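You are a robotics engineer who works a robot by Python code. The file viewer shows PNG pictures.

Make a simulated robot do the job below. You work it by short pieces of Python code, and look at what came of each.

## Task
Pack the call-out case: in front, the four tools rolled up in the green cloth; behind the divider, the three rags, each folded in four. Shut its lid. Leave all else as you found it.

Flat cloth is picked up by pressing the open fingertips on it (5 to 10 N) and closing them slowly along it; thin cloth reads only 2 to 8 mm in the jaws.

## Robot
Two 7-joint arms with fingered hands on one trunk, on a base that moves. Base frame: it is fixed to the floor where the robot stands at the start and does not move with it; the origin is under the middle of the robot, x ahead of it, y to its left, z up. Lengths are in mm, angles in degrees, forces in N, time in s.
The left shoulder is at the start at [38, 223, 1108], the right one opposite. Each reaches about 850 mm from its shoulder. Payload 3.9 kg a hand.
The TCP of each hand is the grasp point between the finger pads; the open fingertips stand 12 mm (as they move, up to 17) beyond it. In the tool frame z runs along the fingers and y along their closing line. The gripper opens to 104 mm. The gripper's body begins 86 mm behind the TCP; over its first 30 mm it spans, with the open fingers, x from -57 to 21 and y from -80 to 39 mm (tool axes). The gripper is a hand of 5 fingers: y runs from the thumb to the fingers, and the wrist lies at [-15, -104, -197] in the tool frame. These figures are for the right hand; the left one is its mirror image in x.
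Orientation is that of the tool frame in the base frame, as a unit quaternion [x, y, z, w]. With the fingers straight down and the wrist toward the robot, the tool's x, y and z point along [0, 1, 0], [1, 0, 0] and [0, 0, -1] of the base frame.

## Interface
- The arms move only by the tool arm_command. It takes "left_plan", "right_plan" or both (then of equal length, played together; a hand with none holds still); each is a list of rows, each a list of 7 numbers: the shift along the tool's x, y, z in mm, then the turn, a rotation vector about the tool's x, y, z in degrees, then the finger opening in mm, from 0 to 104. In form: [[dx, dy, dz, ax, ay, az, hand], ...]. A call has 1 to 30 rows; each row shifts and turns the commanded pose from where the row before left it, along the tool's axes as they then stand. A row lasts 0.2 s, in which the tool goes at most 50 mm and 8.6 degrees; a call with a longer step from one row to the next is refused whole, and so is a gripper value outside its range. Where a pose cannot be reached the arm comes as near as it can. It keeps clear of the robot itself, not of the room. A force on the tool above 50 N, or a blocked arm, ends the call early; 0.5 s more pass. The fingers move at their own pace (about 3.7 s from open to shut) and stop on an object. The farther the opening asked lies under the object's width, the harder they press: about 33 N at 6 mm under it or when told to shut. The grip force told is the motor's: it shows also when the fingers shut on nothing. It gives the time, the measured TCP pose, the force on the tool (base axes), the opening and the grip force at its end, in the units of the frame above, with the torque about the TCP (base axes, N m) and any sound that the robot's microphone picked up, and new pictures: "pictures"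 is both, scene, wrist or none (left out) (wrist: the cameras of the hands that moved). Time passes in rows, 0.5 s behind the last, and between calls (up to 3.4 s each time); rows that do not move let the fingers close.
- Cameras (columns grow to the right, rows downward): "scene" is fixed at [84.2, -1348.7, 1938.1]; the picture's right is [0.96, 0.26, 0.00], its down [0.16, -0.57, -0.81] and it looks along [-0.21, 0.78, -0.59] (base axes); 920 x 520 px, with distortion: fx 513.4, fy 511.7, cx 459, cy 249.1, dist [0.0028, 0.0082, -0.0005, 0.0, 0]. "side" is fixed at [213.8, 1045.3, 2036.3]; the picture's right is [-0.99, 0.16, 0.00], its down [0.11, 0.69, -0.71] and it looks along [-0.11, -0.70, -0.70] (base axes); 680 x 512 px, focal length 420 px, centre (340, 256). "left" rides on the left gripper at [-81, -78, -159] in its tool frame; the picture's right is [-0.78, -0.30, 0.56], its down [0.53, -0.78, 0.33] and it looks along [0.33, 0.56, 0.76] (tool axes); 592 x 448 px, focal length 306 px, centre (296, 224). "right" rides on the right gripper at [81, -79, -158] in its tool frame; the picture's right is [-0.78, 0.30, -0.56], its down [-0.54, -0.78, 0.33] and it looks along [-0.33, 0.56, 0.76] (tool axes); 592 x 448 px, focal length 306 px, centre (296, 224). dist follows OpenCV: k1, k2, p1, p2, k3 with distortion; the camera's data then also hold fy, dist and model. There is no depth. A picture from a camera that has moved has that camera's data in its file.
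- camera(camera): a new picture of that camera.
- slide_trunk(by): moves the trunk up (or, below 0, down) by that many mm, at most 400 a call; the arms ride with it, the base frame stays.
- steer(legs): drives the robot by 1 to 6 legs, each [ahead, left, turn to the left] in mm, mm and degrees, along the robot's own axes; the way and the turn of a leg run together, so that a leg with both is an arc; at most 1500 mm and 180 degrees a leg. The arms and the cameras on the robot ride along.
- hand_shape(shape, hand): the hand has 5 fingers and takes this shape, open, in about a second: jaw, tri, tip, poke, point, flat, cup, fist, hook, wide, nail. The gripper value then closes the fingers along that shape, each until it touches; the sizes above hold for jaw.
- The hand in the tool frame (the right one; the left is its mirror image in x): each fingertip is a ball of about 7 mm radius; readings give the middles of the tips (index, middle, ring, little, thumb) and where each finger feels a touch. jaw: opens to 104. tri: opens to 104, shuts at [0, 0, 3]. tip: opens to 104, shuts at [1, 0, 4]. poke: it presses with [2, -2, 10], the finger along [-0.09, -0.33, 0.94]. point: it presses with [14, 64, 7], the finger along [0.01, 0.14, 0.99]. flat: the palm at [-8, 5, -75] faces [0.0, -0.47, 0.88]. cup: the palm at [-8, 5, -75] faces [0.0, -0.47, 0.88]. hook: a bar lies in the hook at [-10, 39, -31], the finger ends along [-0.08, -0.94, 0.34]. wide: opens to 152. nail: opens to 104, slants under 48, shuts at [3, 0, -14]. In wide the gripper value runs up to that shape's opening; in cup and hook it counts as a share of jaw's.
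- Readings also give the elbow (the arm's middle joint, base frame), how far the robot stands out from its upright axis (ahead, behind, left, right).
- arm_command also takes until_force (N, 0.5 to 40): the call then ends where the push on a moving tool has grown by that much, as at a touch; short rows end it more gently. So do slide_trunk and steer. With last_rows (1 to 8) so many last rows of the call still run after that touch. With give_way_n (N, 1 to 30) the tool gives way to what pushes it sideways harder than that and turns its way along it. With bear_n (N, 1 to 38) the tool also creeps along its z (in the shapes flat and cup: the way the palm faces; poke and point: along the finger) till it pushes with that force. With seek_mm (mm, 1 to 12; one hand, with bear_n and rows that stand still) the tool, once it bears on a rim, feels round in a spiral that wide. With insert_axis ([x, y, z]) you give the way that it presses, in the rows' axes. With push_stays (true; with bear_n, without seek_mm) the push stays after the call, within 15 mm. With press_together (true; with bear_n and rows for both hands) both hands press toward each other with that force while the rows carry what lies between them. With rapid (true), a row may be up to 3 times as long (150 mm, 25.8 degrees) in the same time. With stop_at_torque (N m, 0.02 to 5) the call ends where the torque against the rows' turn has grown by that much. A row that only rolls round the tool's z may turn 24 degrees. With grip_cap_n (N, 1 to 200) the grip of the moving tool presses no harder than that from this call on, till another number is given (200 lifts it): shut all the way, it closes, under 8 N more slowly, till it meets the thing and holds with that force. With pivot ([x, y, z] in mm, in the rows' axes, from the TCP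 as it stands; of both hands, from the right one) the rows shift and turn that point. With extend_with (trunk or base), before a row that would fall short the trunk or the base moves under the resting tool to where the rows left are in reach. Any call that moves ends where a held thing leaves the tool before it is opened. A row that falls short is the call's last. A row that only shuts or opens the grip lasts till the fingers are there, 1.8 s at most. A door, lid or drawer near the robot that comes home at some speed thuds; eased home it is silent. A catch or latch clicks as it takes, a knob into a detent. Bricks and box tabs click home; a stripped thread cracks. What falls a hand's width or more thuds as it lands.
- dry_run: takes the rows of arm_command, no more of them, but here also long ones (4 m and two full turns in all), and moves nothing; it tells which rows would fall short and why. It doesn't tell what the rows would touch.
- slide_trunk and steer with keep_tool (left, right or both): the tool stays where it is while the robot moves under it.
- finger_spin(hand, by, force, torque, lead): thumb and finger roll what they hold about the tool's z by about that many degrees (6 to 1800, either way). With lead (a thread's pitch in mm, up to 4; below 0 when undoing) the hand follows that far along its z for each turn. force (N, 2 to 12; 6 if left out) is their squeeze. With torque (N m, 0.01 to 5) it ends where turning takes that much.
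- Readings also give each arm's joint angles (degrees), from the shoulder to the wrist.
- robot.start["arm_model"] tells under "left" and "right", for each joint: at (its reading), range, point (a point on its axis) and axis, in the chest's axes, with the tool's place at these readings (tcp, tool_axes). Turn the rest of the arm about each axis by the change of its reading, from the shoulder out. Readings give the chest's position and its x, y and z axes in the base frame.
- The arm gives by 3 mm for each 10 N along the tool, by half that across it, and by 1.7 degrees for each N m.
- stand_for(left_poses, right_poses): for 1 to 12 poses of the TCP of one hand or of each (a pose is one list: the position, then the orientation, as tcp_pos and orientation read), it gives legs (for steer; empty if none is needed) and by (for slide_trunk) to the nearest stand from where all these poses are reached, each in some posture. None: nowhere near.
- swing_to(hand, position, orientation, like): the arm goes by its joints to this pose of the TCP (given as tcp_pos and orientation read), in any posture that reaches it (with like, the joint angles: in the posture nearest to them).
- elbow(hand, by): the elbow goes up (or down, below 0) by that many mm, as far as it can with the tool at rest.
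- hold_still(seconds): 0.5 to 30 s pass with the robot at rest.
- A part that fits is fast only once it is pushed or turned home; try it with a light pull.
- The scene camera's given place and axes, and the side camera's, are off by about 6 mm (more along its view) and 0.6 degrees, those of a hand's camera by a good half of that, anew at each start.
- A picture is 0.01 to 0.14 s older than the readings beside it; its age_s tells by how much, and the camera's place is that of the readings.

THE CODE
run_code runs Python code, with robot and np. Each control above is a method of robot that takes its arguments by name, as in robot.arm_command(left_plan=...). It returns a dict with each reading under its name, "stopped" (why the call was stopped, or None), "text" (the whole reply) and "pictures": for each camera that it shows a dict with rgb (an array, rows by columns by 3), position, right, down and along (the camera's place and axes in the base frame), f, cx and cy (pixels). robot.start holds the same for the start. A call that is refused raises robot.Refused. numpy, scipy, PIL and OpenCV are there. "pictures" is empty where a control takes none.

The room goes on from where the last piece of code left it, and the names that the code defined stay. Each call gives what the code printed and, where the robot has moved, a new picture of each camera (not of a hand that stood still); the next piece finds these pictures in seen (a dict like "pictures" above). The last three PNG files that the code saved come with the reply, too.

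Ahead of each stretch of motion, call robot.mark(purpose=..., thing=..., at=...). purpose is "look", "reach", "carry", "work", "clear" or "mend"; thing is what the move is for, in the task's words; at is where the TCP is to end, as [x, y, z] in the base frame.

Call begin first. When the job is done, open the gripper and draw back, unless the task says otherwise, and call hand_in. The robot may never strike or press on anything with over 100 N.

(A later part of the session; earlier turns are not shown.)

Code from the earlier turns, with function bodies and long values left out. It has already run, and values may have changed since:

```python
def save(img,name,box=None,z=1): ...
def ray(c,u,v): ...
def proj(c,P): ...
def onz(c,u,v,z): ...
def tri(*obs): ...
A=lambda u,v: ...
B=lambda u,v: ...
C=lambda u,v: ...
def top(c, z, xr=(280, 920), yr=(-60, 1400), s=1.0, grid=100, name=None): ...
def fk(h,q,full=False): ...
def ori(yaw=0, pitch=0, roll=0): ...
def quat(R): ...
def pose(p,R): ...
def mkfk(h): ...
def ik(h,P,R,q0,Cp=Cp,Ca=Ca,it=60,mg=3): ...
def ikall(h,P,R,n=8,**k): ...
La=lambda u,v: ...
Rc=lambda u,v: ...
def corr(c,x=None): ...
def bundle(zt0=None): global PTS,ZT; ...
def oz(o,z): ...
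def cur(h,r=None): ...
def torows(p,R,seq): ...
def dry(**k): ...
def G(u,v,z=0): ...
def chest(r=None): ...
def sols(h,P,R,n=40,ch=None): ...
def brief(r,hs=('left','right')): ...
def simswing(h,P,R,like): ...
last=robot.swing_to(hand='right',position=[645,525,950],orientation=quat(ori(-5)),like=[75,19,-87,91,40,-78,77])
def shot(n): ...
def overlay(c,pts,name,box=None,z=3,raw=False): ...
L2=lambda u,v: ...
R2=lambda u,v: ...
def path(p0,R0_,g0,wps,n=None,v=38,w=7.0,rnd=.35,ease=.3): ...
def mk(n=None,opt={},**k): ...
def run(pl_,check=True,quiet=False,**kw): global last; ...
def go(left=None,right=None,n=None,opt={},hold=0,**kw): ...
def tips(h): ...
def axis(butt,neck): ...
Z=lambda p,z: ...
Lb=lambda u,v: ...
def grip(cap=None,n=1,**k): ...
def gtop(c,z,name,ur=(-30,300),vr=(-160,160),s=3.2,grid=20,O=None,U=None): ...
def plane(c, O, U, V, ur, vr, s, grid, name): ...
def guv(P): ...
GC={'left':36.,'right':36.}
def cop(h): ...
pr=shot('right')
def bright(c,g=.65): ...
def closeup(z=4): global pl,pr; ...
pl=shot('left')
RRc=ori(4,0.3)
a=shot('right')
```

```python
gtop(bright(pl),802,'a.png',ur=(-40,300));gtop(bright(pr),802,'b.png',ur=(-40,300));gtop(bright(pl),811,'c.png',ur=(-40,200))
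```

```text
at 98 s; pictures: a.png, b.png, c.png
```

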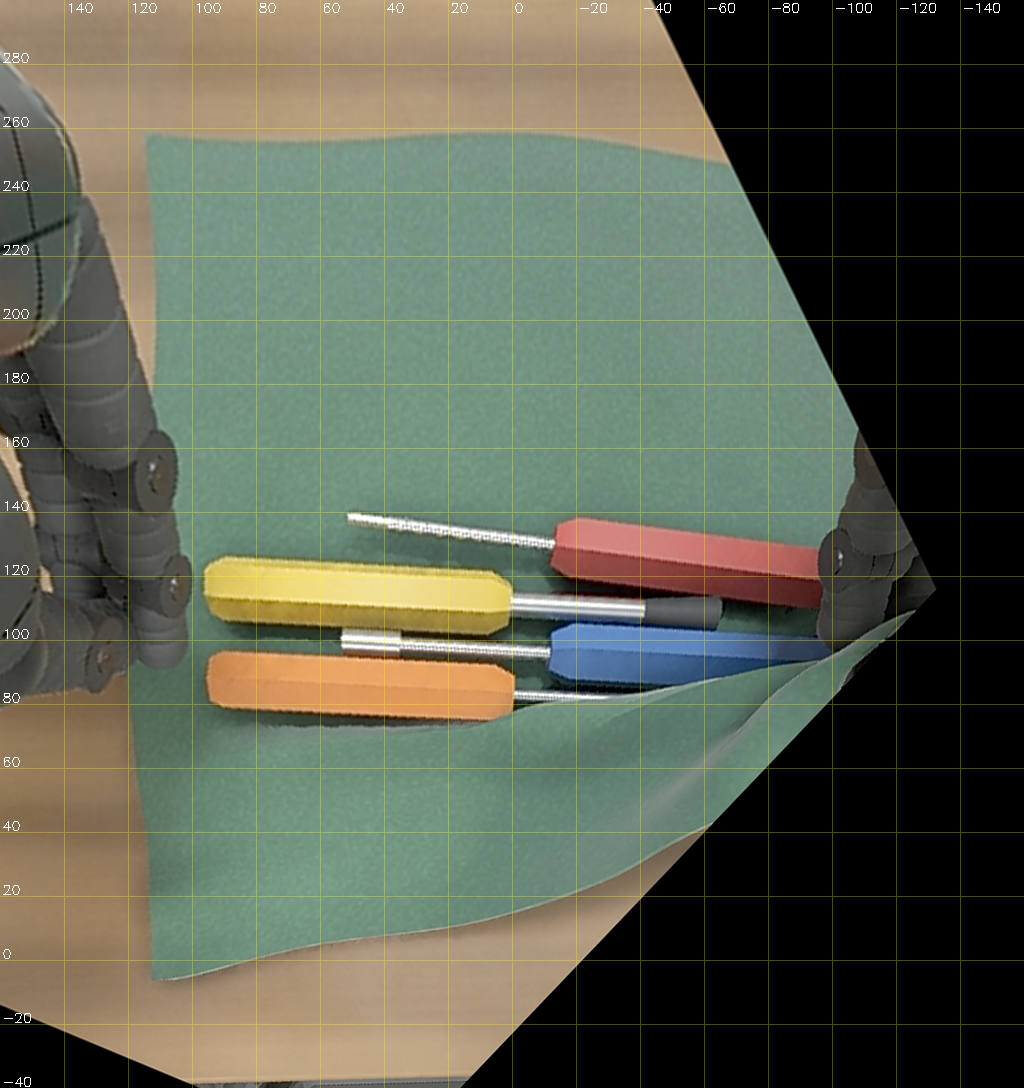

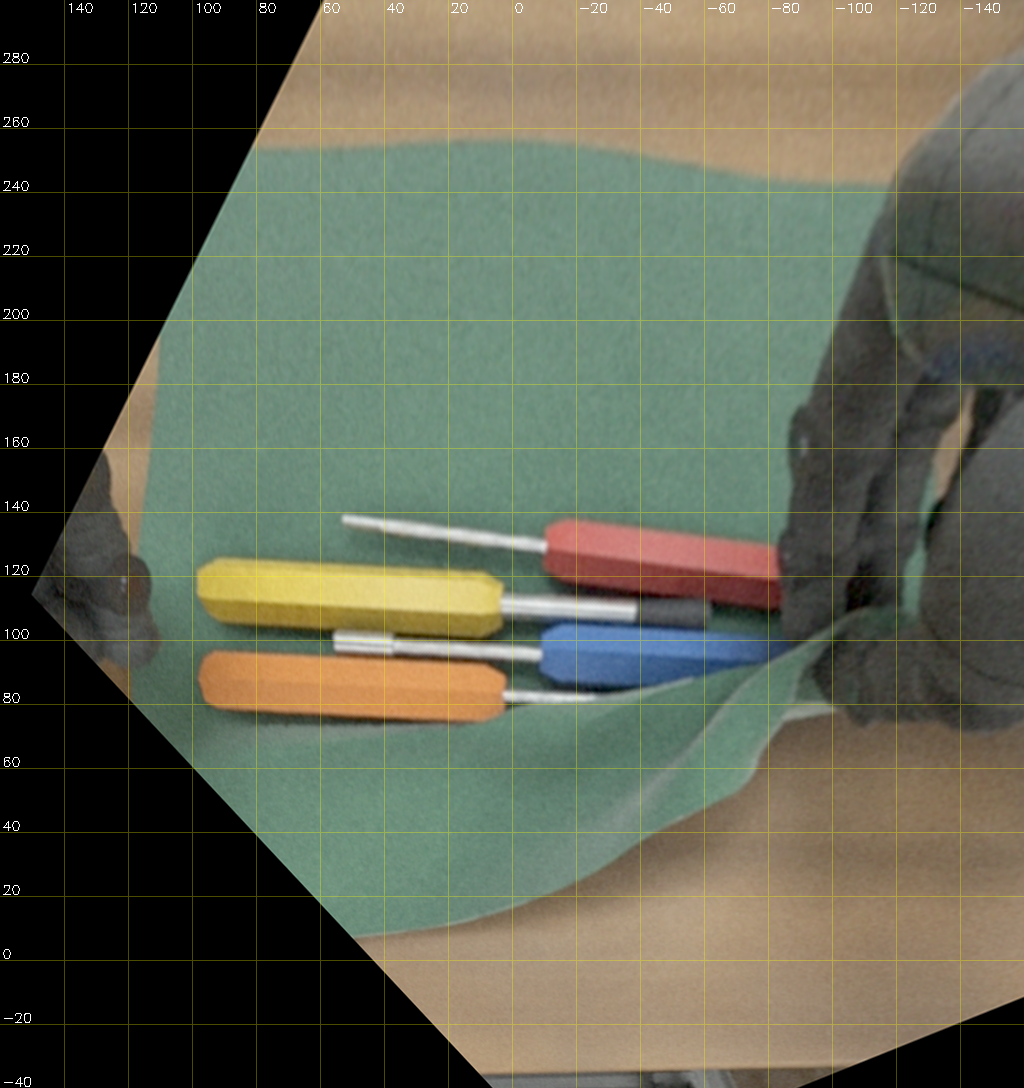

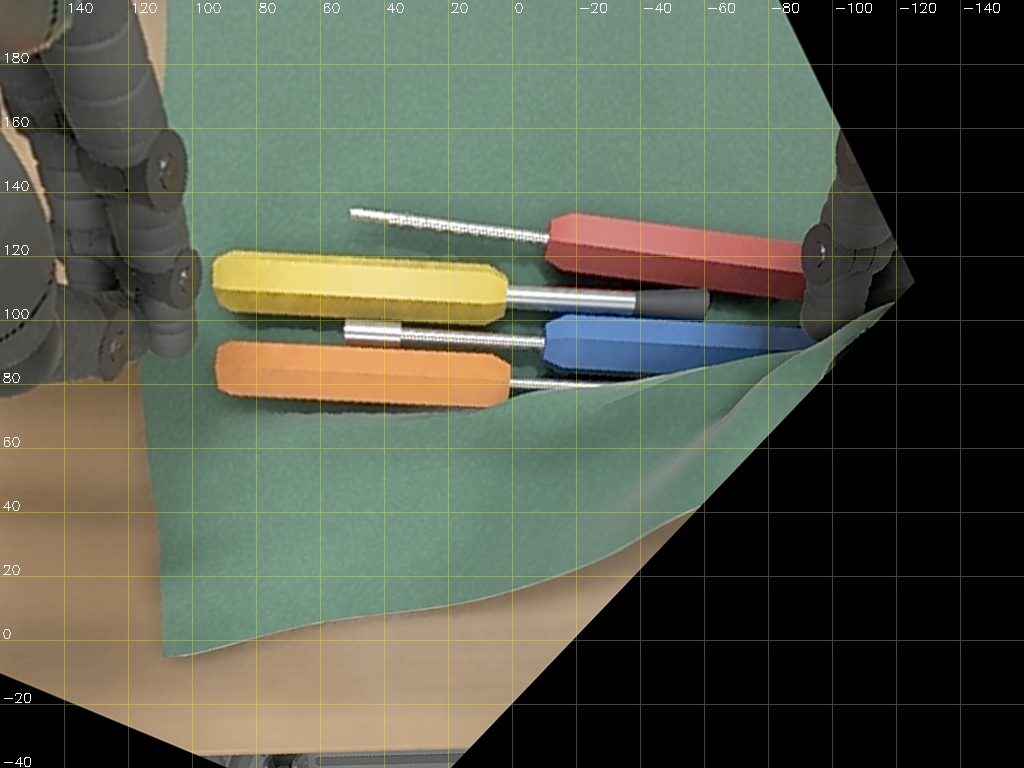

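```python
robot.mark(purpose='mend',thing='the green cloth',at=G(29,97,13).tolist())
RLc=ori(-12,0);GC['left']=46.
go(left=[(G(40,99,48),RLc,46,4),(G(29,97,34),RLc,46,2),(G(29,97,16),RLc,46,2)],quiet=True)
def pinch(hs,g0,dy=.7,bear=7,cap=8,stop=16):
    gs=list(range(int(g0)-4,stop-1,-4))
    rows=[[0,0,0,0,0,0,g0]]*4+[[0,dy,0,0,0,0,g] for g in gs]
    r=run({h:rows for h in hs},check=False,bear_n=bear,grip_cap_n=cap,quiet=True)
    run({h:[[0,0,0,0,0,0,0]]*2 for h in hs},check=False,bear_n=4)
    if r['stopped']:print('first part:',r['stopped'])
    for h in hs:print(h,last[h+'_fingertips'])
pinch(['left'],46)
closeup()
```

```text
t 104.0 stopped None
left [450.9 642.2 811.1] z [0.01, -0.0, -1.0] y [0.98, -0.21, 0.01] F [0.8, -0.2, 3.9] w 13.6 gf 8.0 q [42.0, 38.0, -89.0, 121.0, 6.0, -80.0, 82.0]
   left joints allow a turn about the tool's z of [70.0, -50.0]
   left_mean force [1.22, -0.51, 5.11]
   right_mean force [-0.25, 0.44, -0.36]
left [[-5.4, 10.4, 2.9], [10.9, 11.3, 3.0], [27.5, 8.8, -0.8], [43.1, 11.5, -11.5], [-0.6, -5.9, -0.1]]
at 104 s; pictures: scene, left, side, a.png, b.png
```

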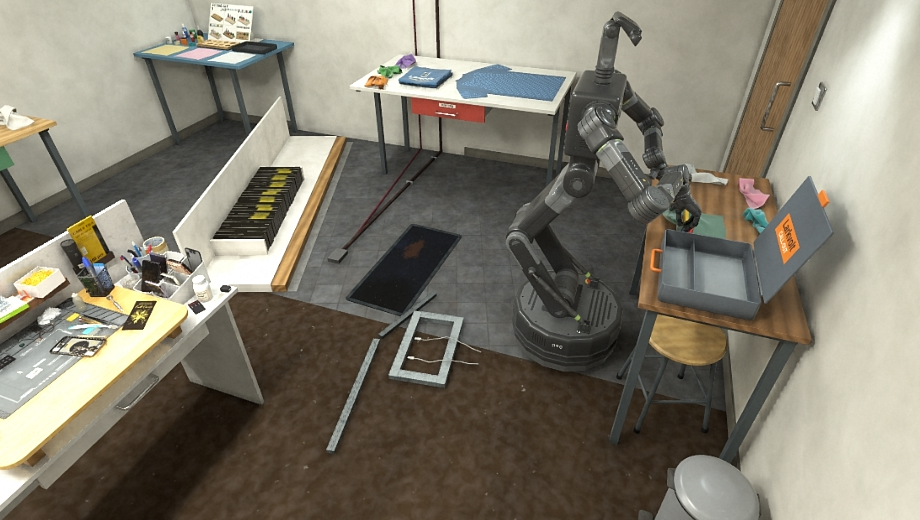

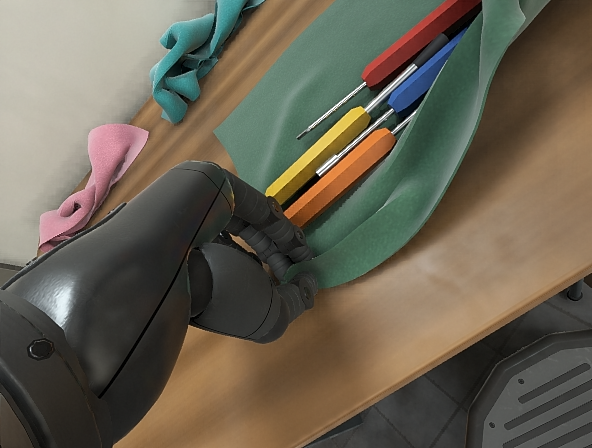

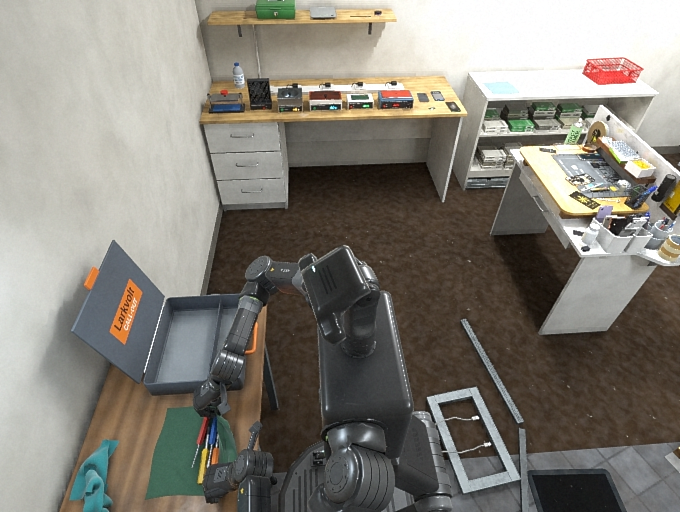

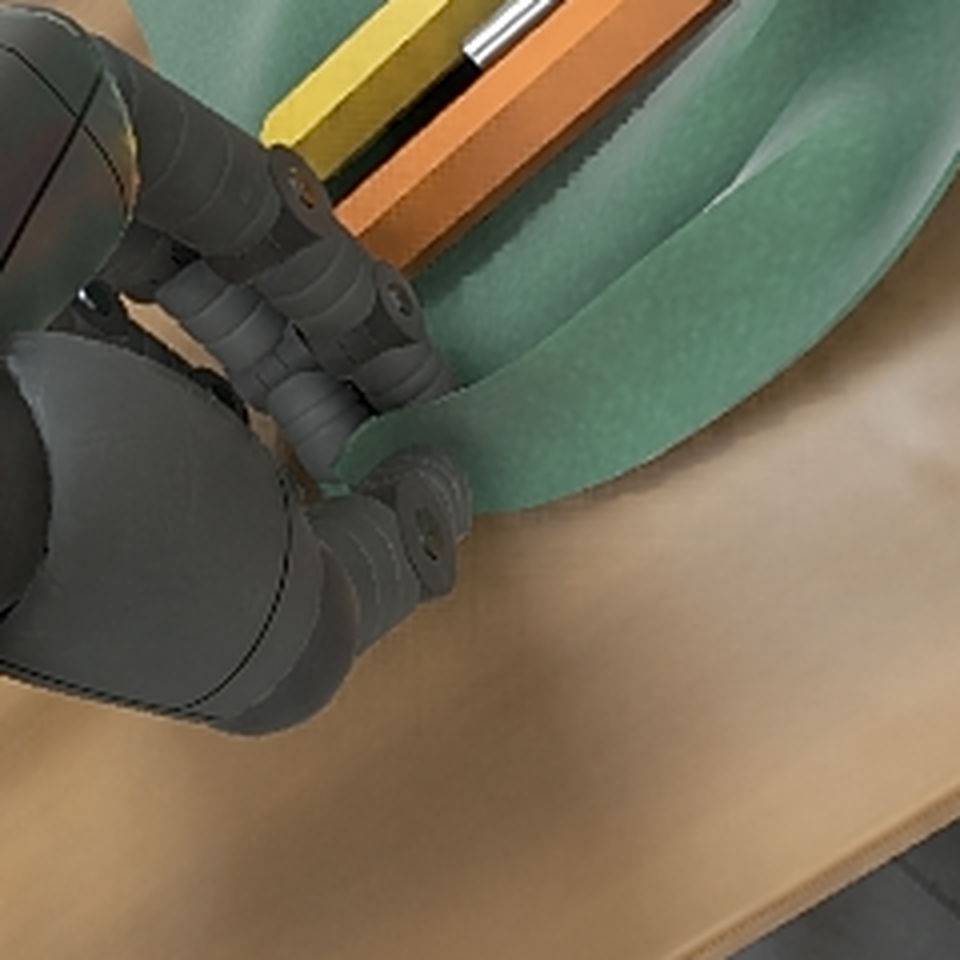

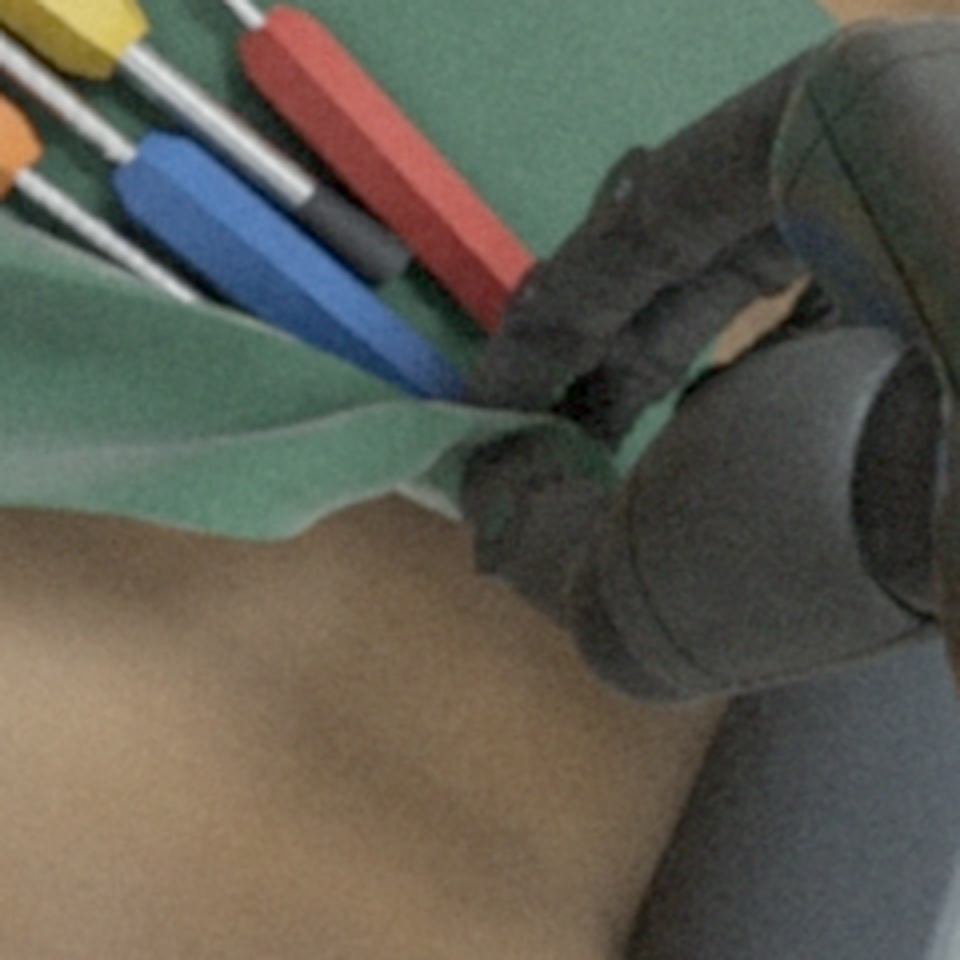

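```python
robot.mark(purpose='work',thing='the four tools rolled up in the green cloth',at=G(105,98,50).tolist())
go(left=[(G(38,97,34),ori(-12,0),0,2.5),(G(54,98,48),ori(-13,-4),0,2),(G(76,98,52),ori(-14,-10),0,2),(G(104,98,50),ori(-14,-20),0,3)],
   right=[(G(80,-92,52),ori(2,-11),0,6.5),(G(104,-93,50),ori(2,-20),0,3)])
print(last['left_fingertips'],last['right_fingertips'])
pl=shot('left');pr=shot('right');gtop(bright(pl),815,'a.png',ur=(-20,280));gtop(bright(pr),815,'b.png',ur=(-20,280))
```

```text
t 106.8 stopped None
left [521.5 637.6 847.7] z [-0.33, 0.09, -0.94] y [0.91, -0.22, -0.34] F [-0.3, 0.1, 0.0] w 6.4 gf 8.3 q [56.0, 31.0, -79.0, 103.0, 45.0, -81.0, 61.0]
right [500.8 447.5 850.4] z [-0.34, -0.02, -0.94] y [0.94, 0.04, -0.34] F [-0.3, 0.1, -0.1] w 13.6 gf 7.9 q [57.0, 37.0, -80.0, 106.0, 46.0, -79.0, 63.0]
   left joints allow a turn about the tool's z of [150.0, -150.0]
   right joints allow a turn about the tool's z of [140.0, -190.0]
[[-5.3, 9.0, 4.1], [11.0, 6.7, 3.7], [27.3, 5.3, 0.0], [44.5, 6.9, -12.1], [-0.7, -5.1, 0.6]] [[6.1, 10.9, 2.5], [-11.2, 13.1, 2.7], [-26.7, 9.6, -0.1], [-42.5, 11.8, -12.3], [0.8, -3.8, -0.4]]
at 107 s; pictures: scene, right, left, side, a.png, b.png
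```

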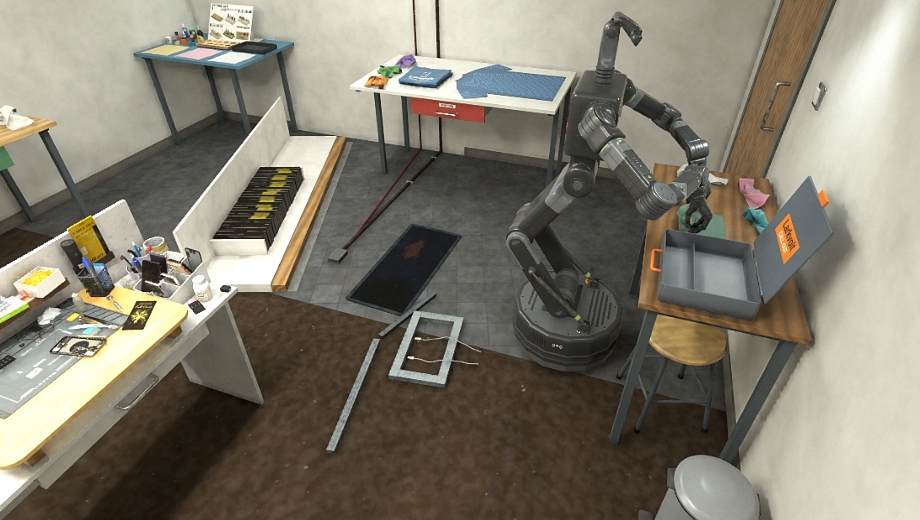

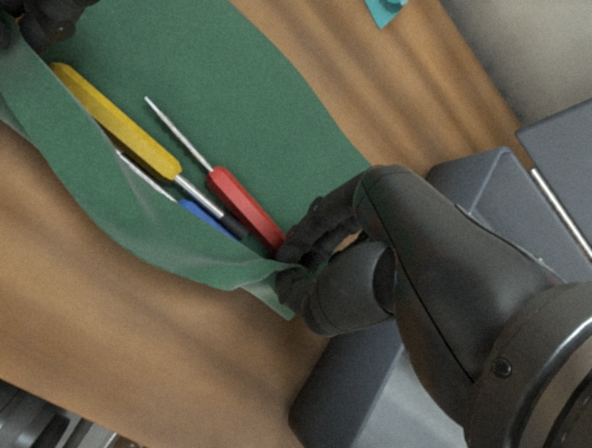

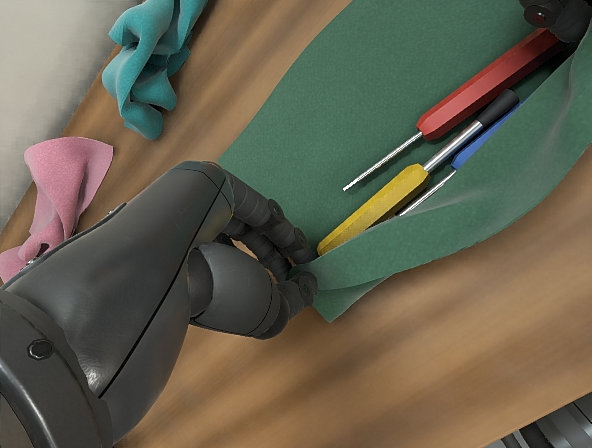

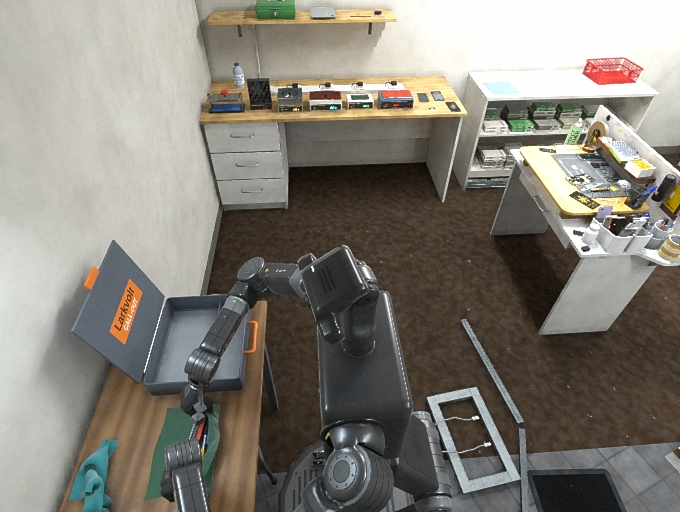

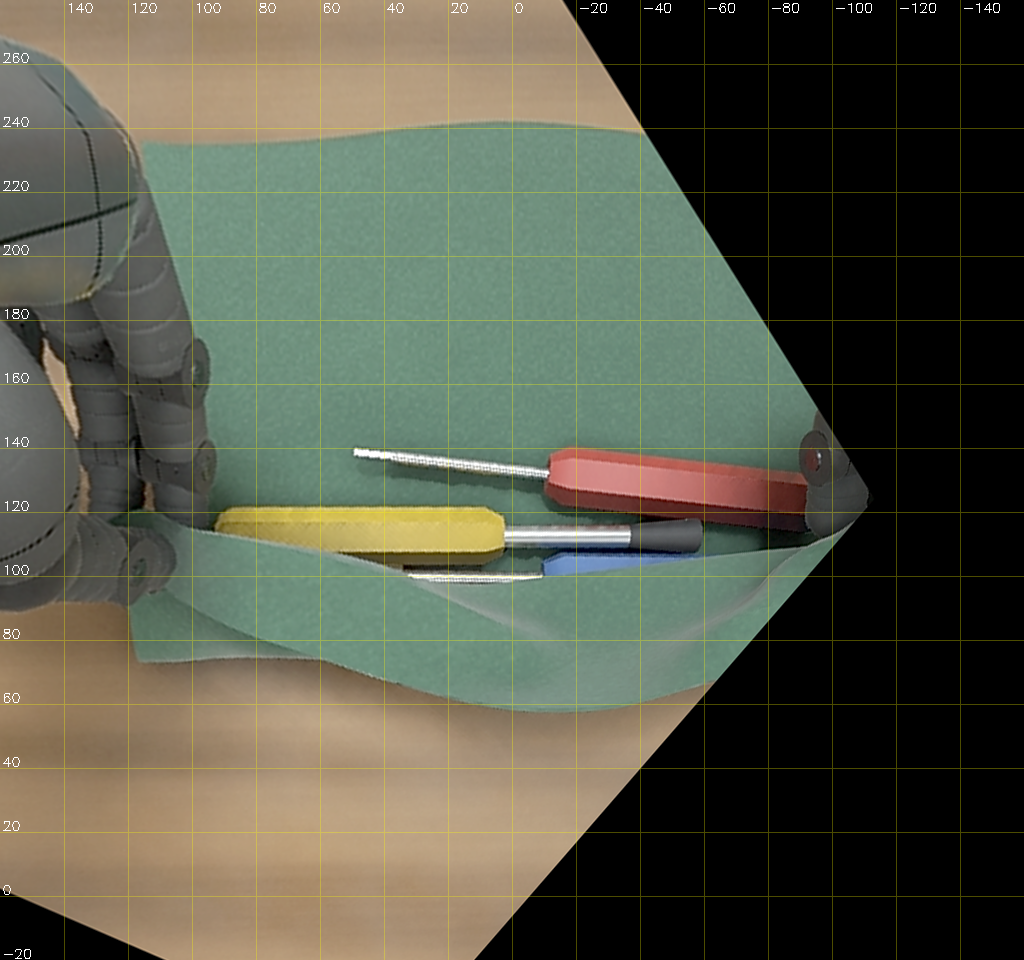

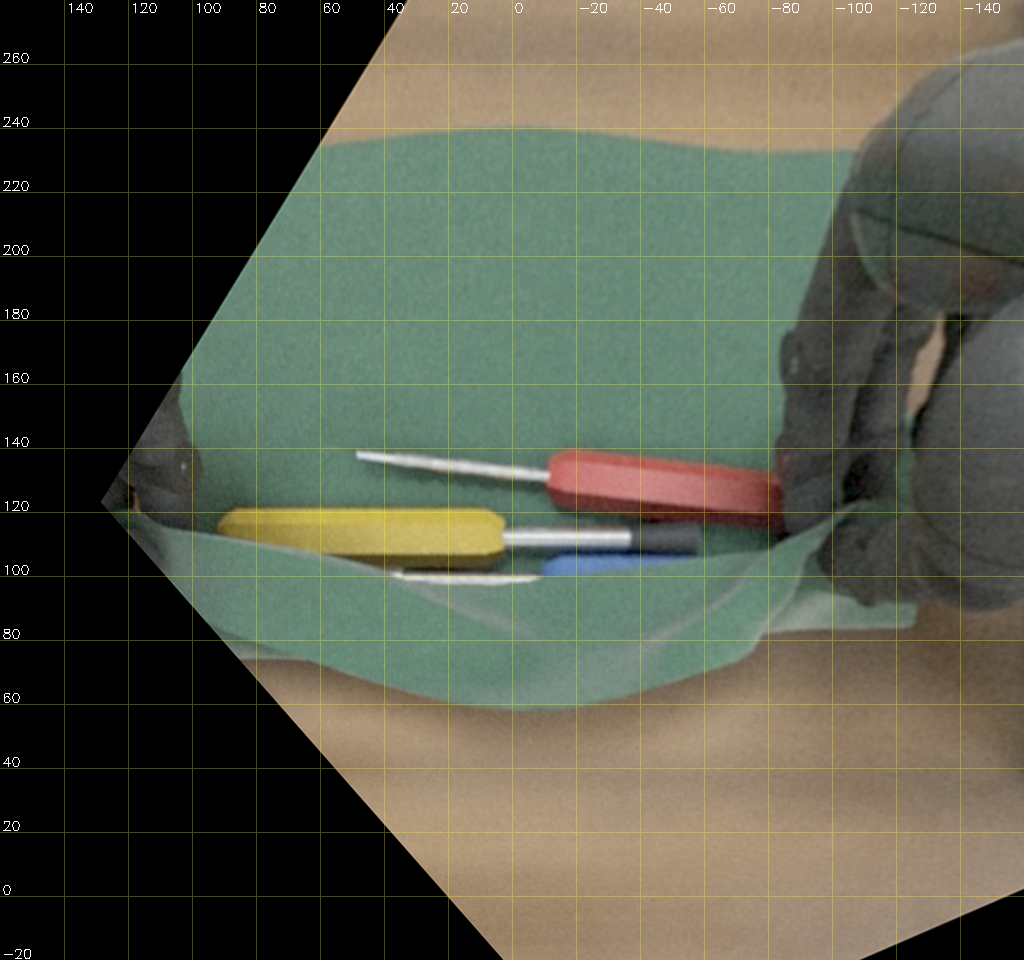

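```python
go(left=[(G(121,99,47),ori(-12,-48),0)],right=[(G(123,-95,47),ori(0,-48),0)],n=7)
print(last['left_fingertips'],last['right_fingertips'])
pl=shot('left');pr=shot('right');gtop(bright(pl),825,'a.png',ur=(20,260));gtop(bright(pr),825,'b.png',ur=(20,260))
```

```text
t 108.8 stopped None
left [536.6 635.7 846.9] z [-0.73, 0.16, -0.67] y [0.65, -0.14, -0.75] F [0.1, 0.2, 0.1] w 6.4 gf 8.0 q [61.0, 17.0, -75.0, 70.0, 70.0, -93.0, 42.0]
right [519.4 442.7 847. ] z [-0.75, 0.0, -0.67] y [0.67, -0.0, -0.75] F [-0.2, 0.5, -0.3] w 13.6 gf 7.9 q [62.0, 24.0, -78.0, 73.0, 73.0, -91.0, 44.0]
   left joints allow a turn about the tool's z of [80.0, -80.0]
   right joints allow a turn about the tool's z of [80.0, -80.0]
[[-5.3, 9.0, 4.1], [11.0, 6.7, 3.7], [27.3, 5.3, 0.0], [44.5, 6.9, -12.1], [-0.7, -5.1, 0.6]] [[6.1, 10.9, 2.5], [-11.3, 12.3, 2.7], [-26.7, 9.6, -0.1], [-42.5, 11.8, -12.3], [0.8, -3.8, -0.4]]
at 109 s; pictures: scene, right, left, side, a.png, b.png
```

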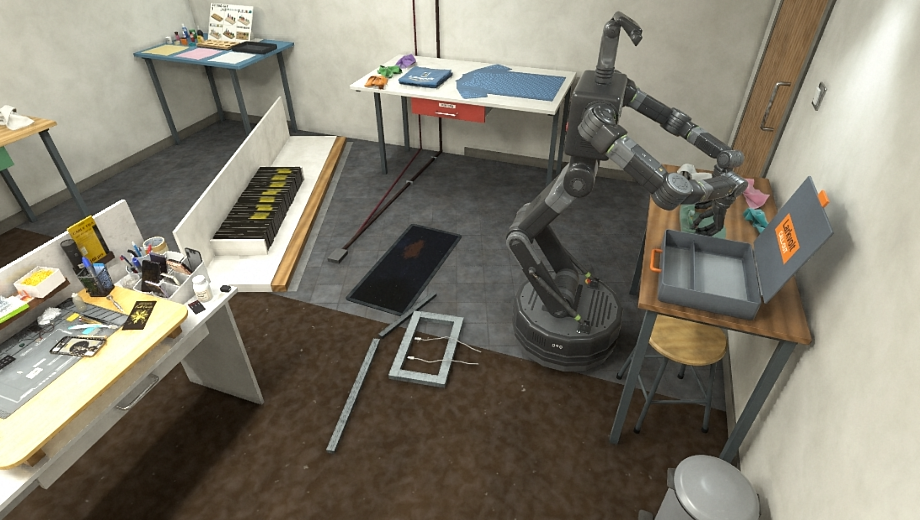

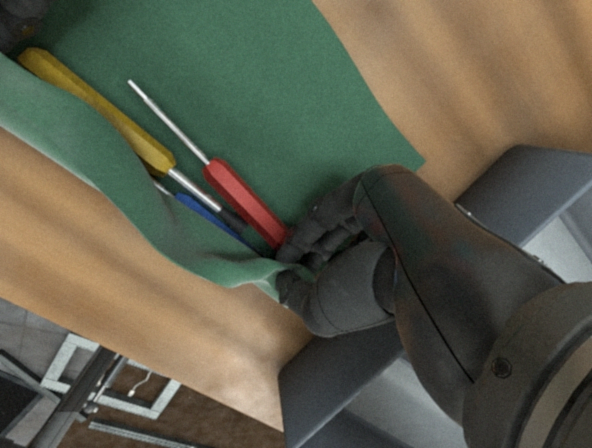

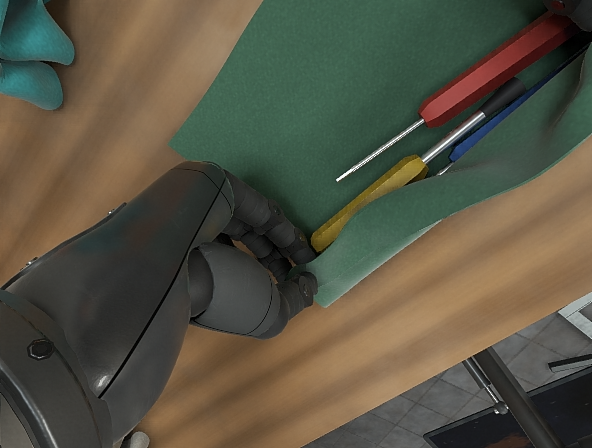

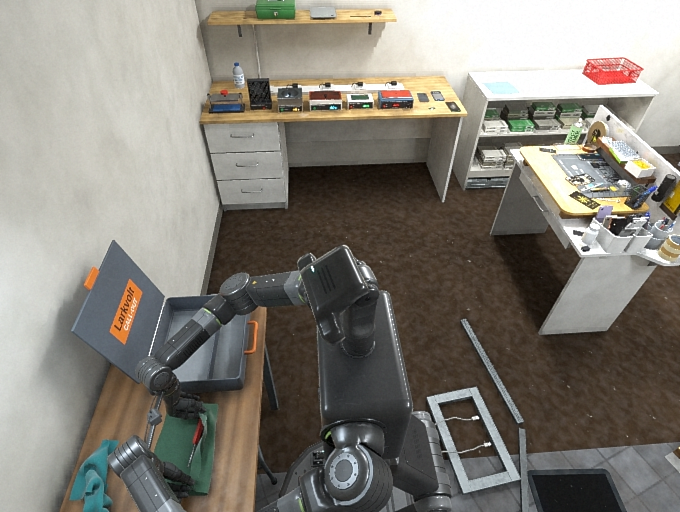

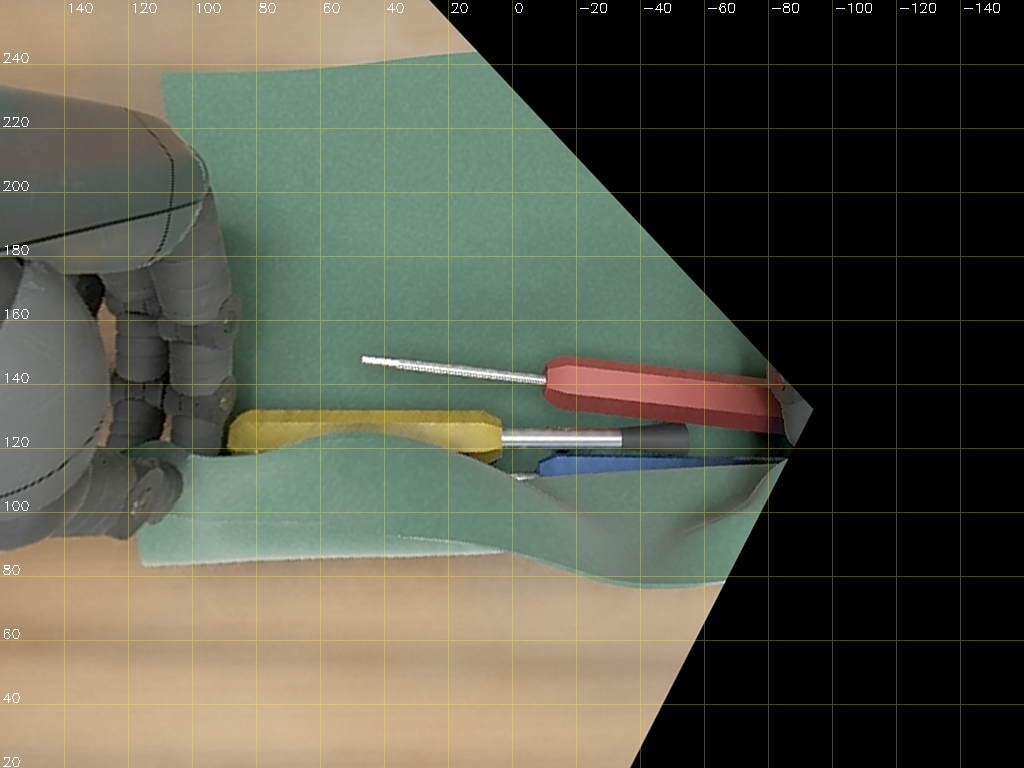

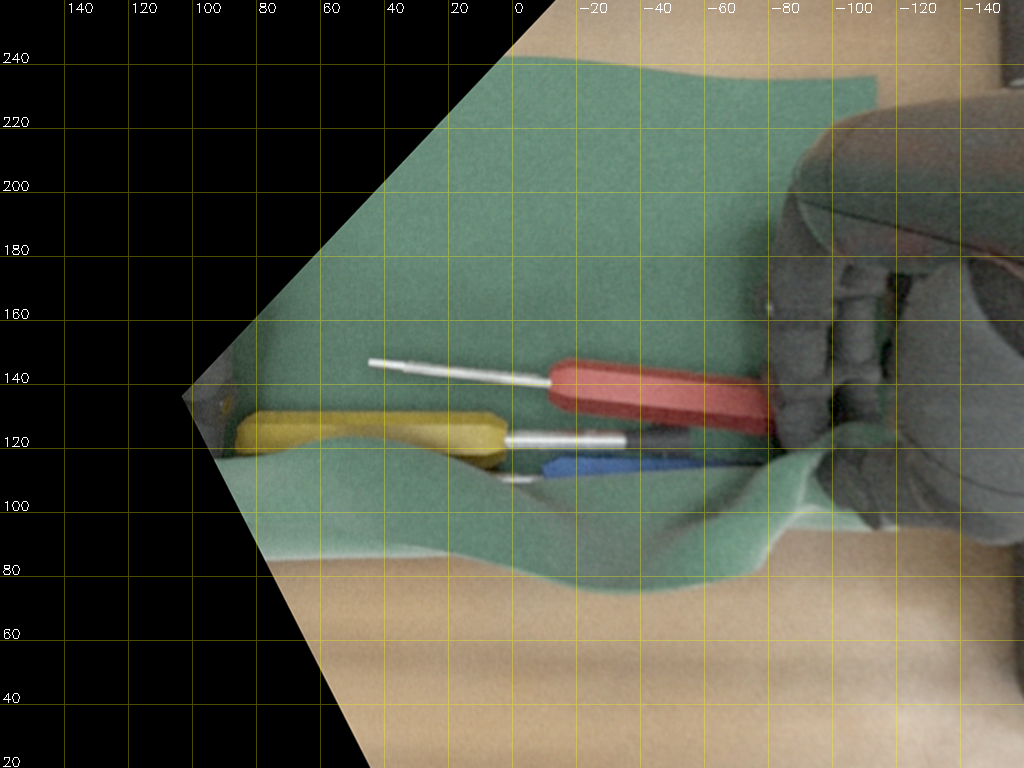

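```python
go(left=[(G(148,104,42),ori(-11,-52),0)],right=[(G(148,-104,42),ori(-1,-52),0)],n=6)
print(last['left_fingertips'],last['right_fingertips'])
pl=shot('left');pr=shot('right');gtop(bright(pl),825,'a.png',ur=(40,260));gtop(bright(pr),825,'b.png',ur=(40,260))
```

```text
t 111.1 stopped None
left [565.8 638.3 841.8] z [-0.78, 0.15, -0.61] y [0.6, -0.12, -0.79] F [0.0, -1.0, 0.0] w 6.4 gf 8.0 q [63.0, 11.0, -75.0, 53.0, 72.0, -94.0, 33.0]
right [544.2 431.3 841.2] z [-0.79, 0.01, -0.62] y [0.62, -0.01, -0.79] F [-0.1, 1.4, -0.4] w 13.6 gf 8.3 q [64.0, 18.0, -77.0, 59.0, 75.0, -92.0, 36.0]
   left joints allow a turn about the tool's z of [50.0, -50.0]
   right joints allow a turn about the tool's z of [60.0, -60.0]
[[-5.3, 9.0, 4.1], [11.0, 6.7, 3.7], [27.3, 5.3, 0.0], [44.5, 6.9, -12.1], [-0.7, -5.1, 0.6]] [[6.1, 10.9, 2.5], [-11.3, 12.3, 2.7], [-26.7, 9.6, -0.1], [-42.5, 11.8, -12.3], [0.8, -3.8, -0.4]]
at 111 s; pictures: scene, right, left, side, a.png, b.png
```

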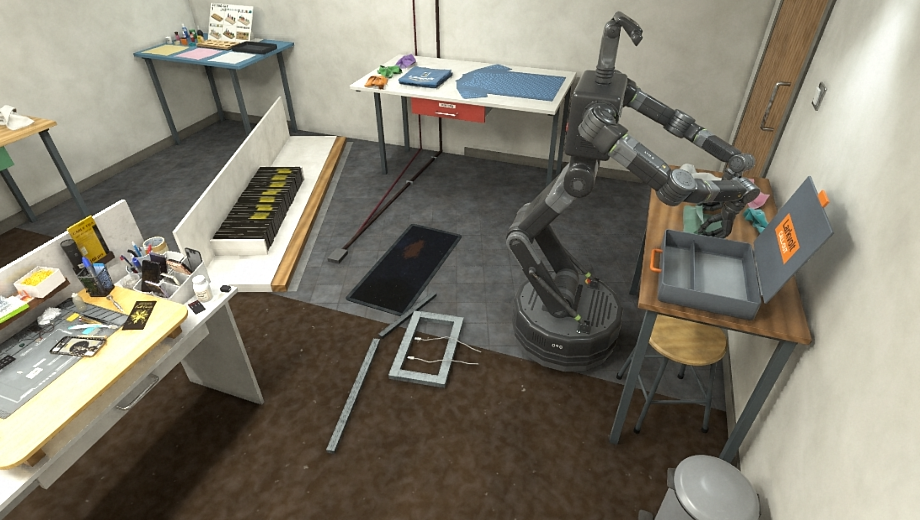

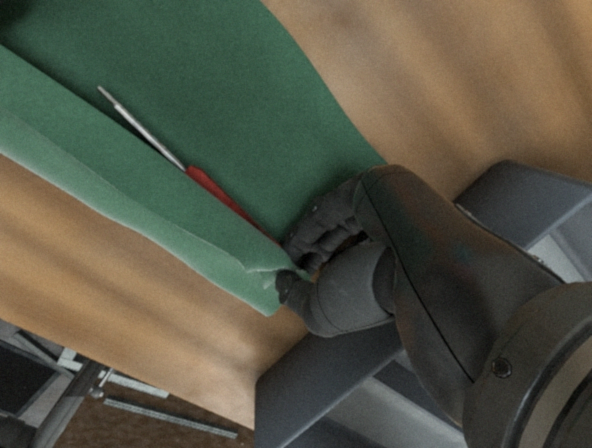

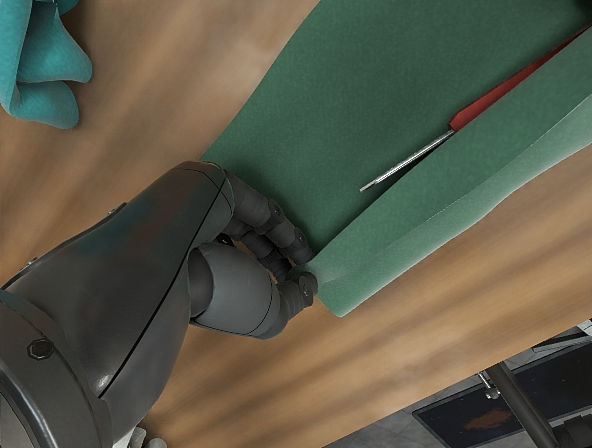

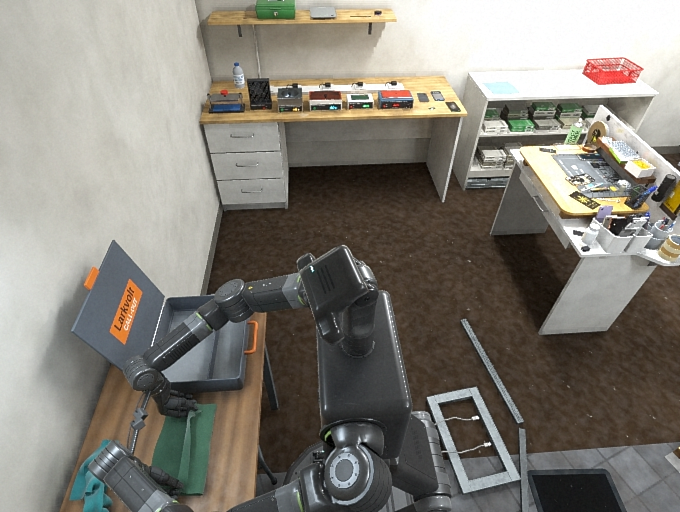

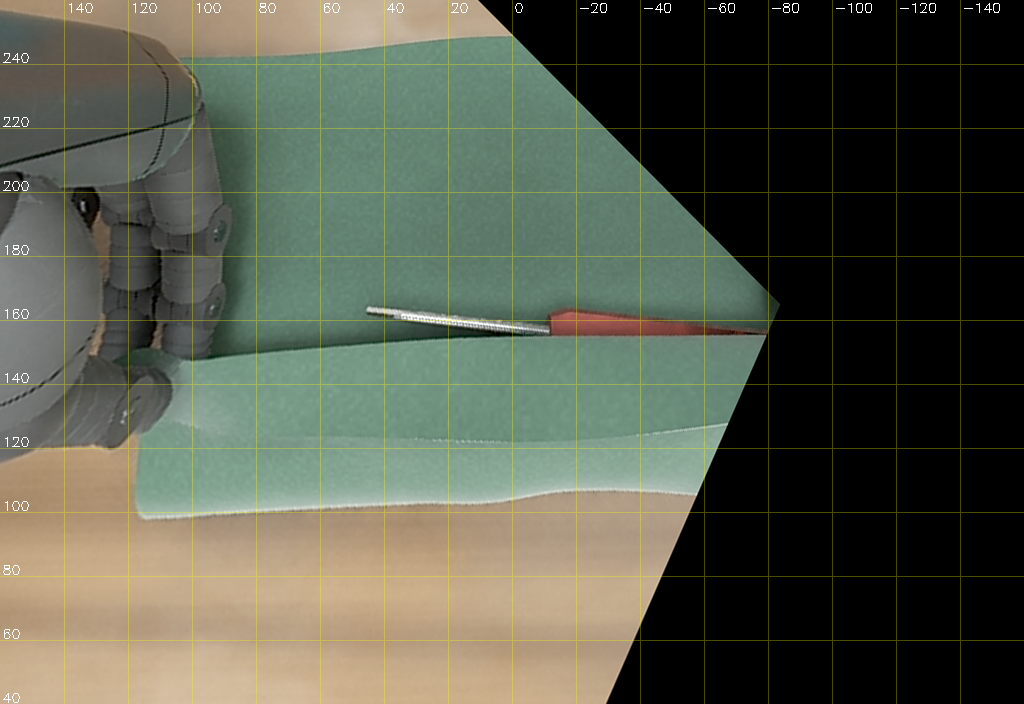

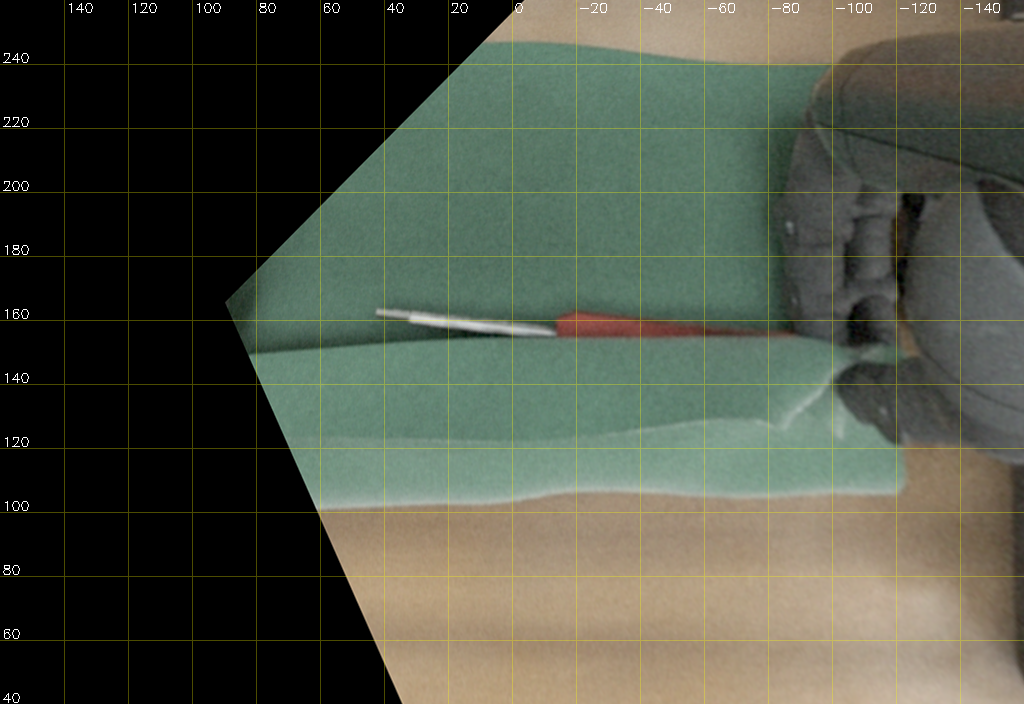

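```python
GC={'left':26.,'right':26.}
go(left=[(G(152,103,42),ori(-11,-52),26)],right=[(G(152,-103,42),ori(-1,-52),26)],n=4)
pl=shot('left');pr=shot('right');gtop(bright(pl),825,'a.png',ur=(40,260));gtop(bright(pr),825,'b.png',ur=(40,260))
```

```text
t 112.5 stopped None
left [569.  637.2 842.2] z [-0.78, 0.15, -0.61] y [0.6, -0.12, -0.79] F [0.2, 0.4, 0.1] w 26.4 gf 0.1 q [64.0, 10.0, -75.0, 51.0, 71.0, -94.0, 33.0]
right [547.2 431.5 842.2] z [-0.79, 0.01, -0.62] y [0.62, -0.01, -0.79] F [-0.3, 0.3, -0.4] w 25.2 gf 0.1 q [64.0, 18.0, -77.0, 58.0, 75.0, -92.0, 35.0]
   left joints allow a turn about the tool's z of [50.0, -50.0]
   right joints allow a turn about the tool's z of [60.0, -60.0]
at 113 s; pictures: scene, right, left, side, a.png, b.png
```

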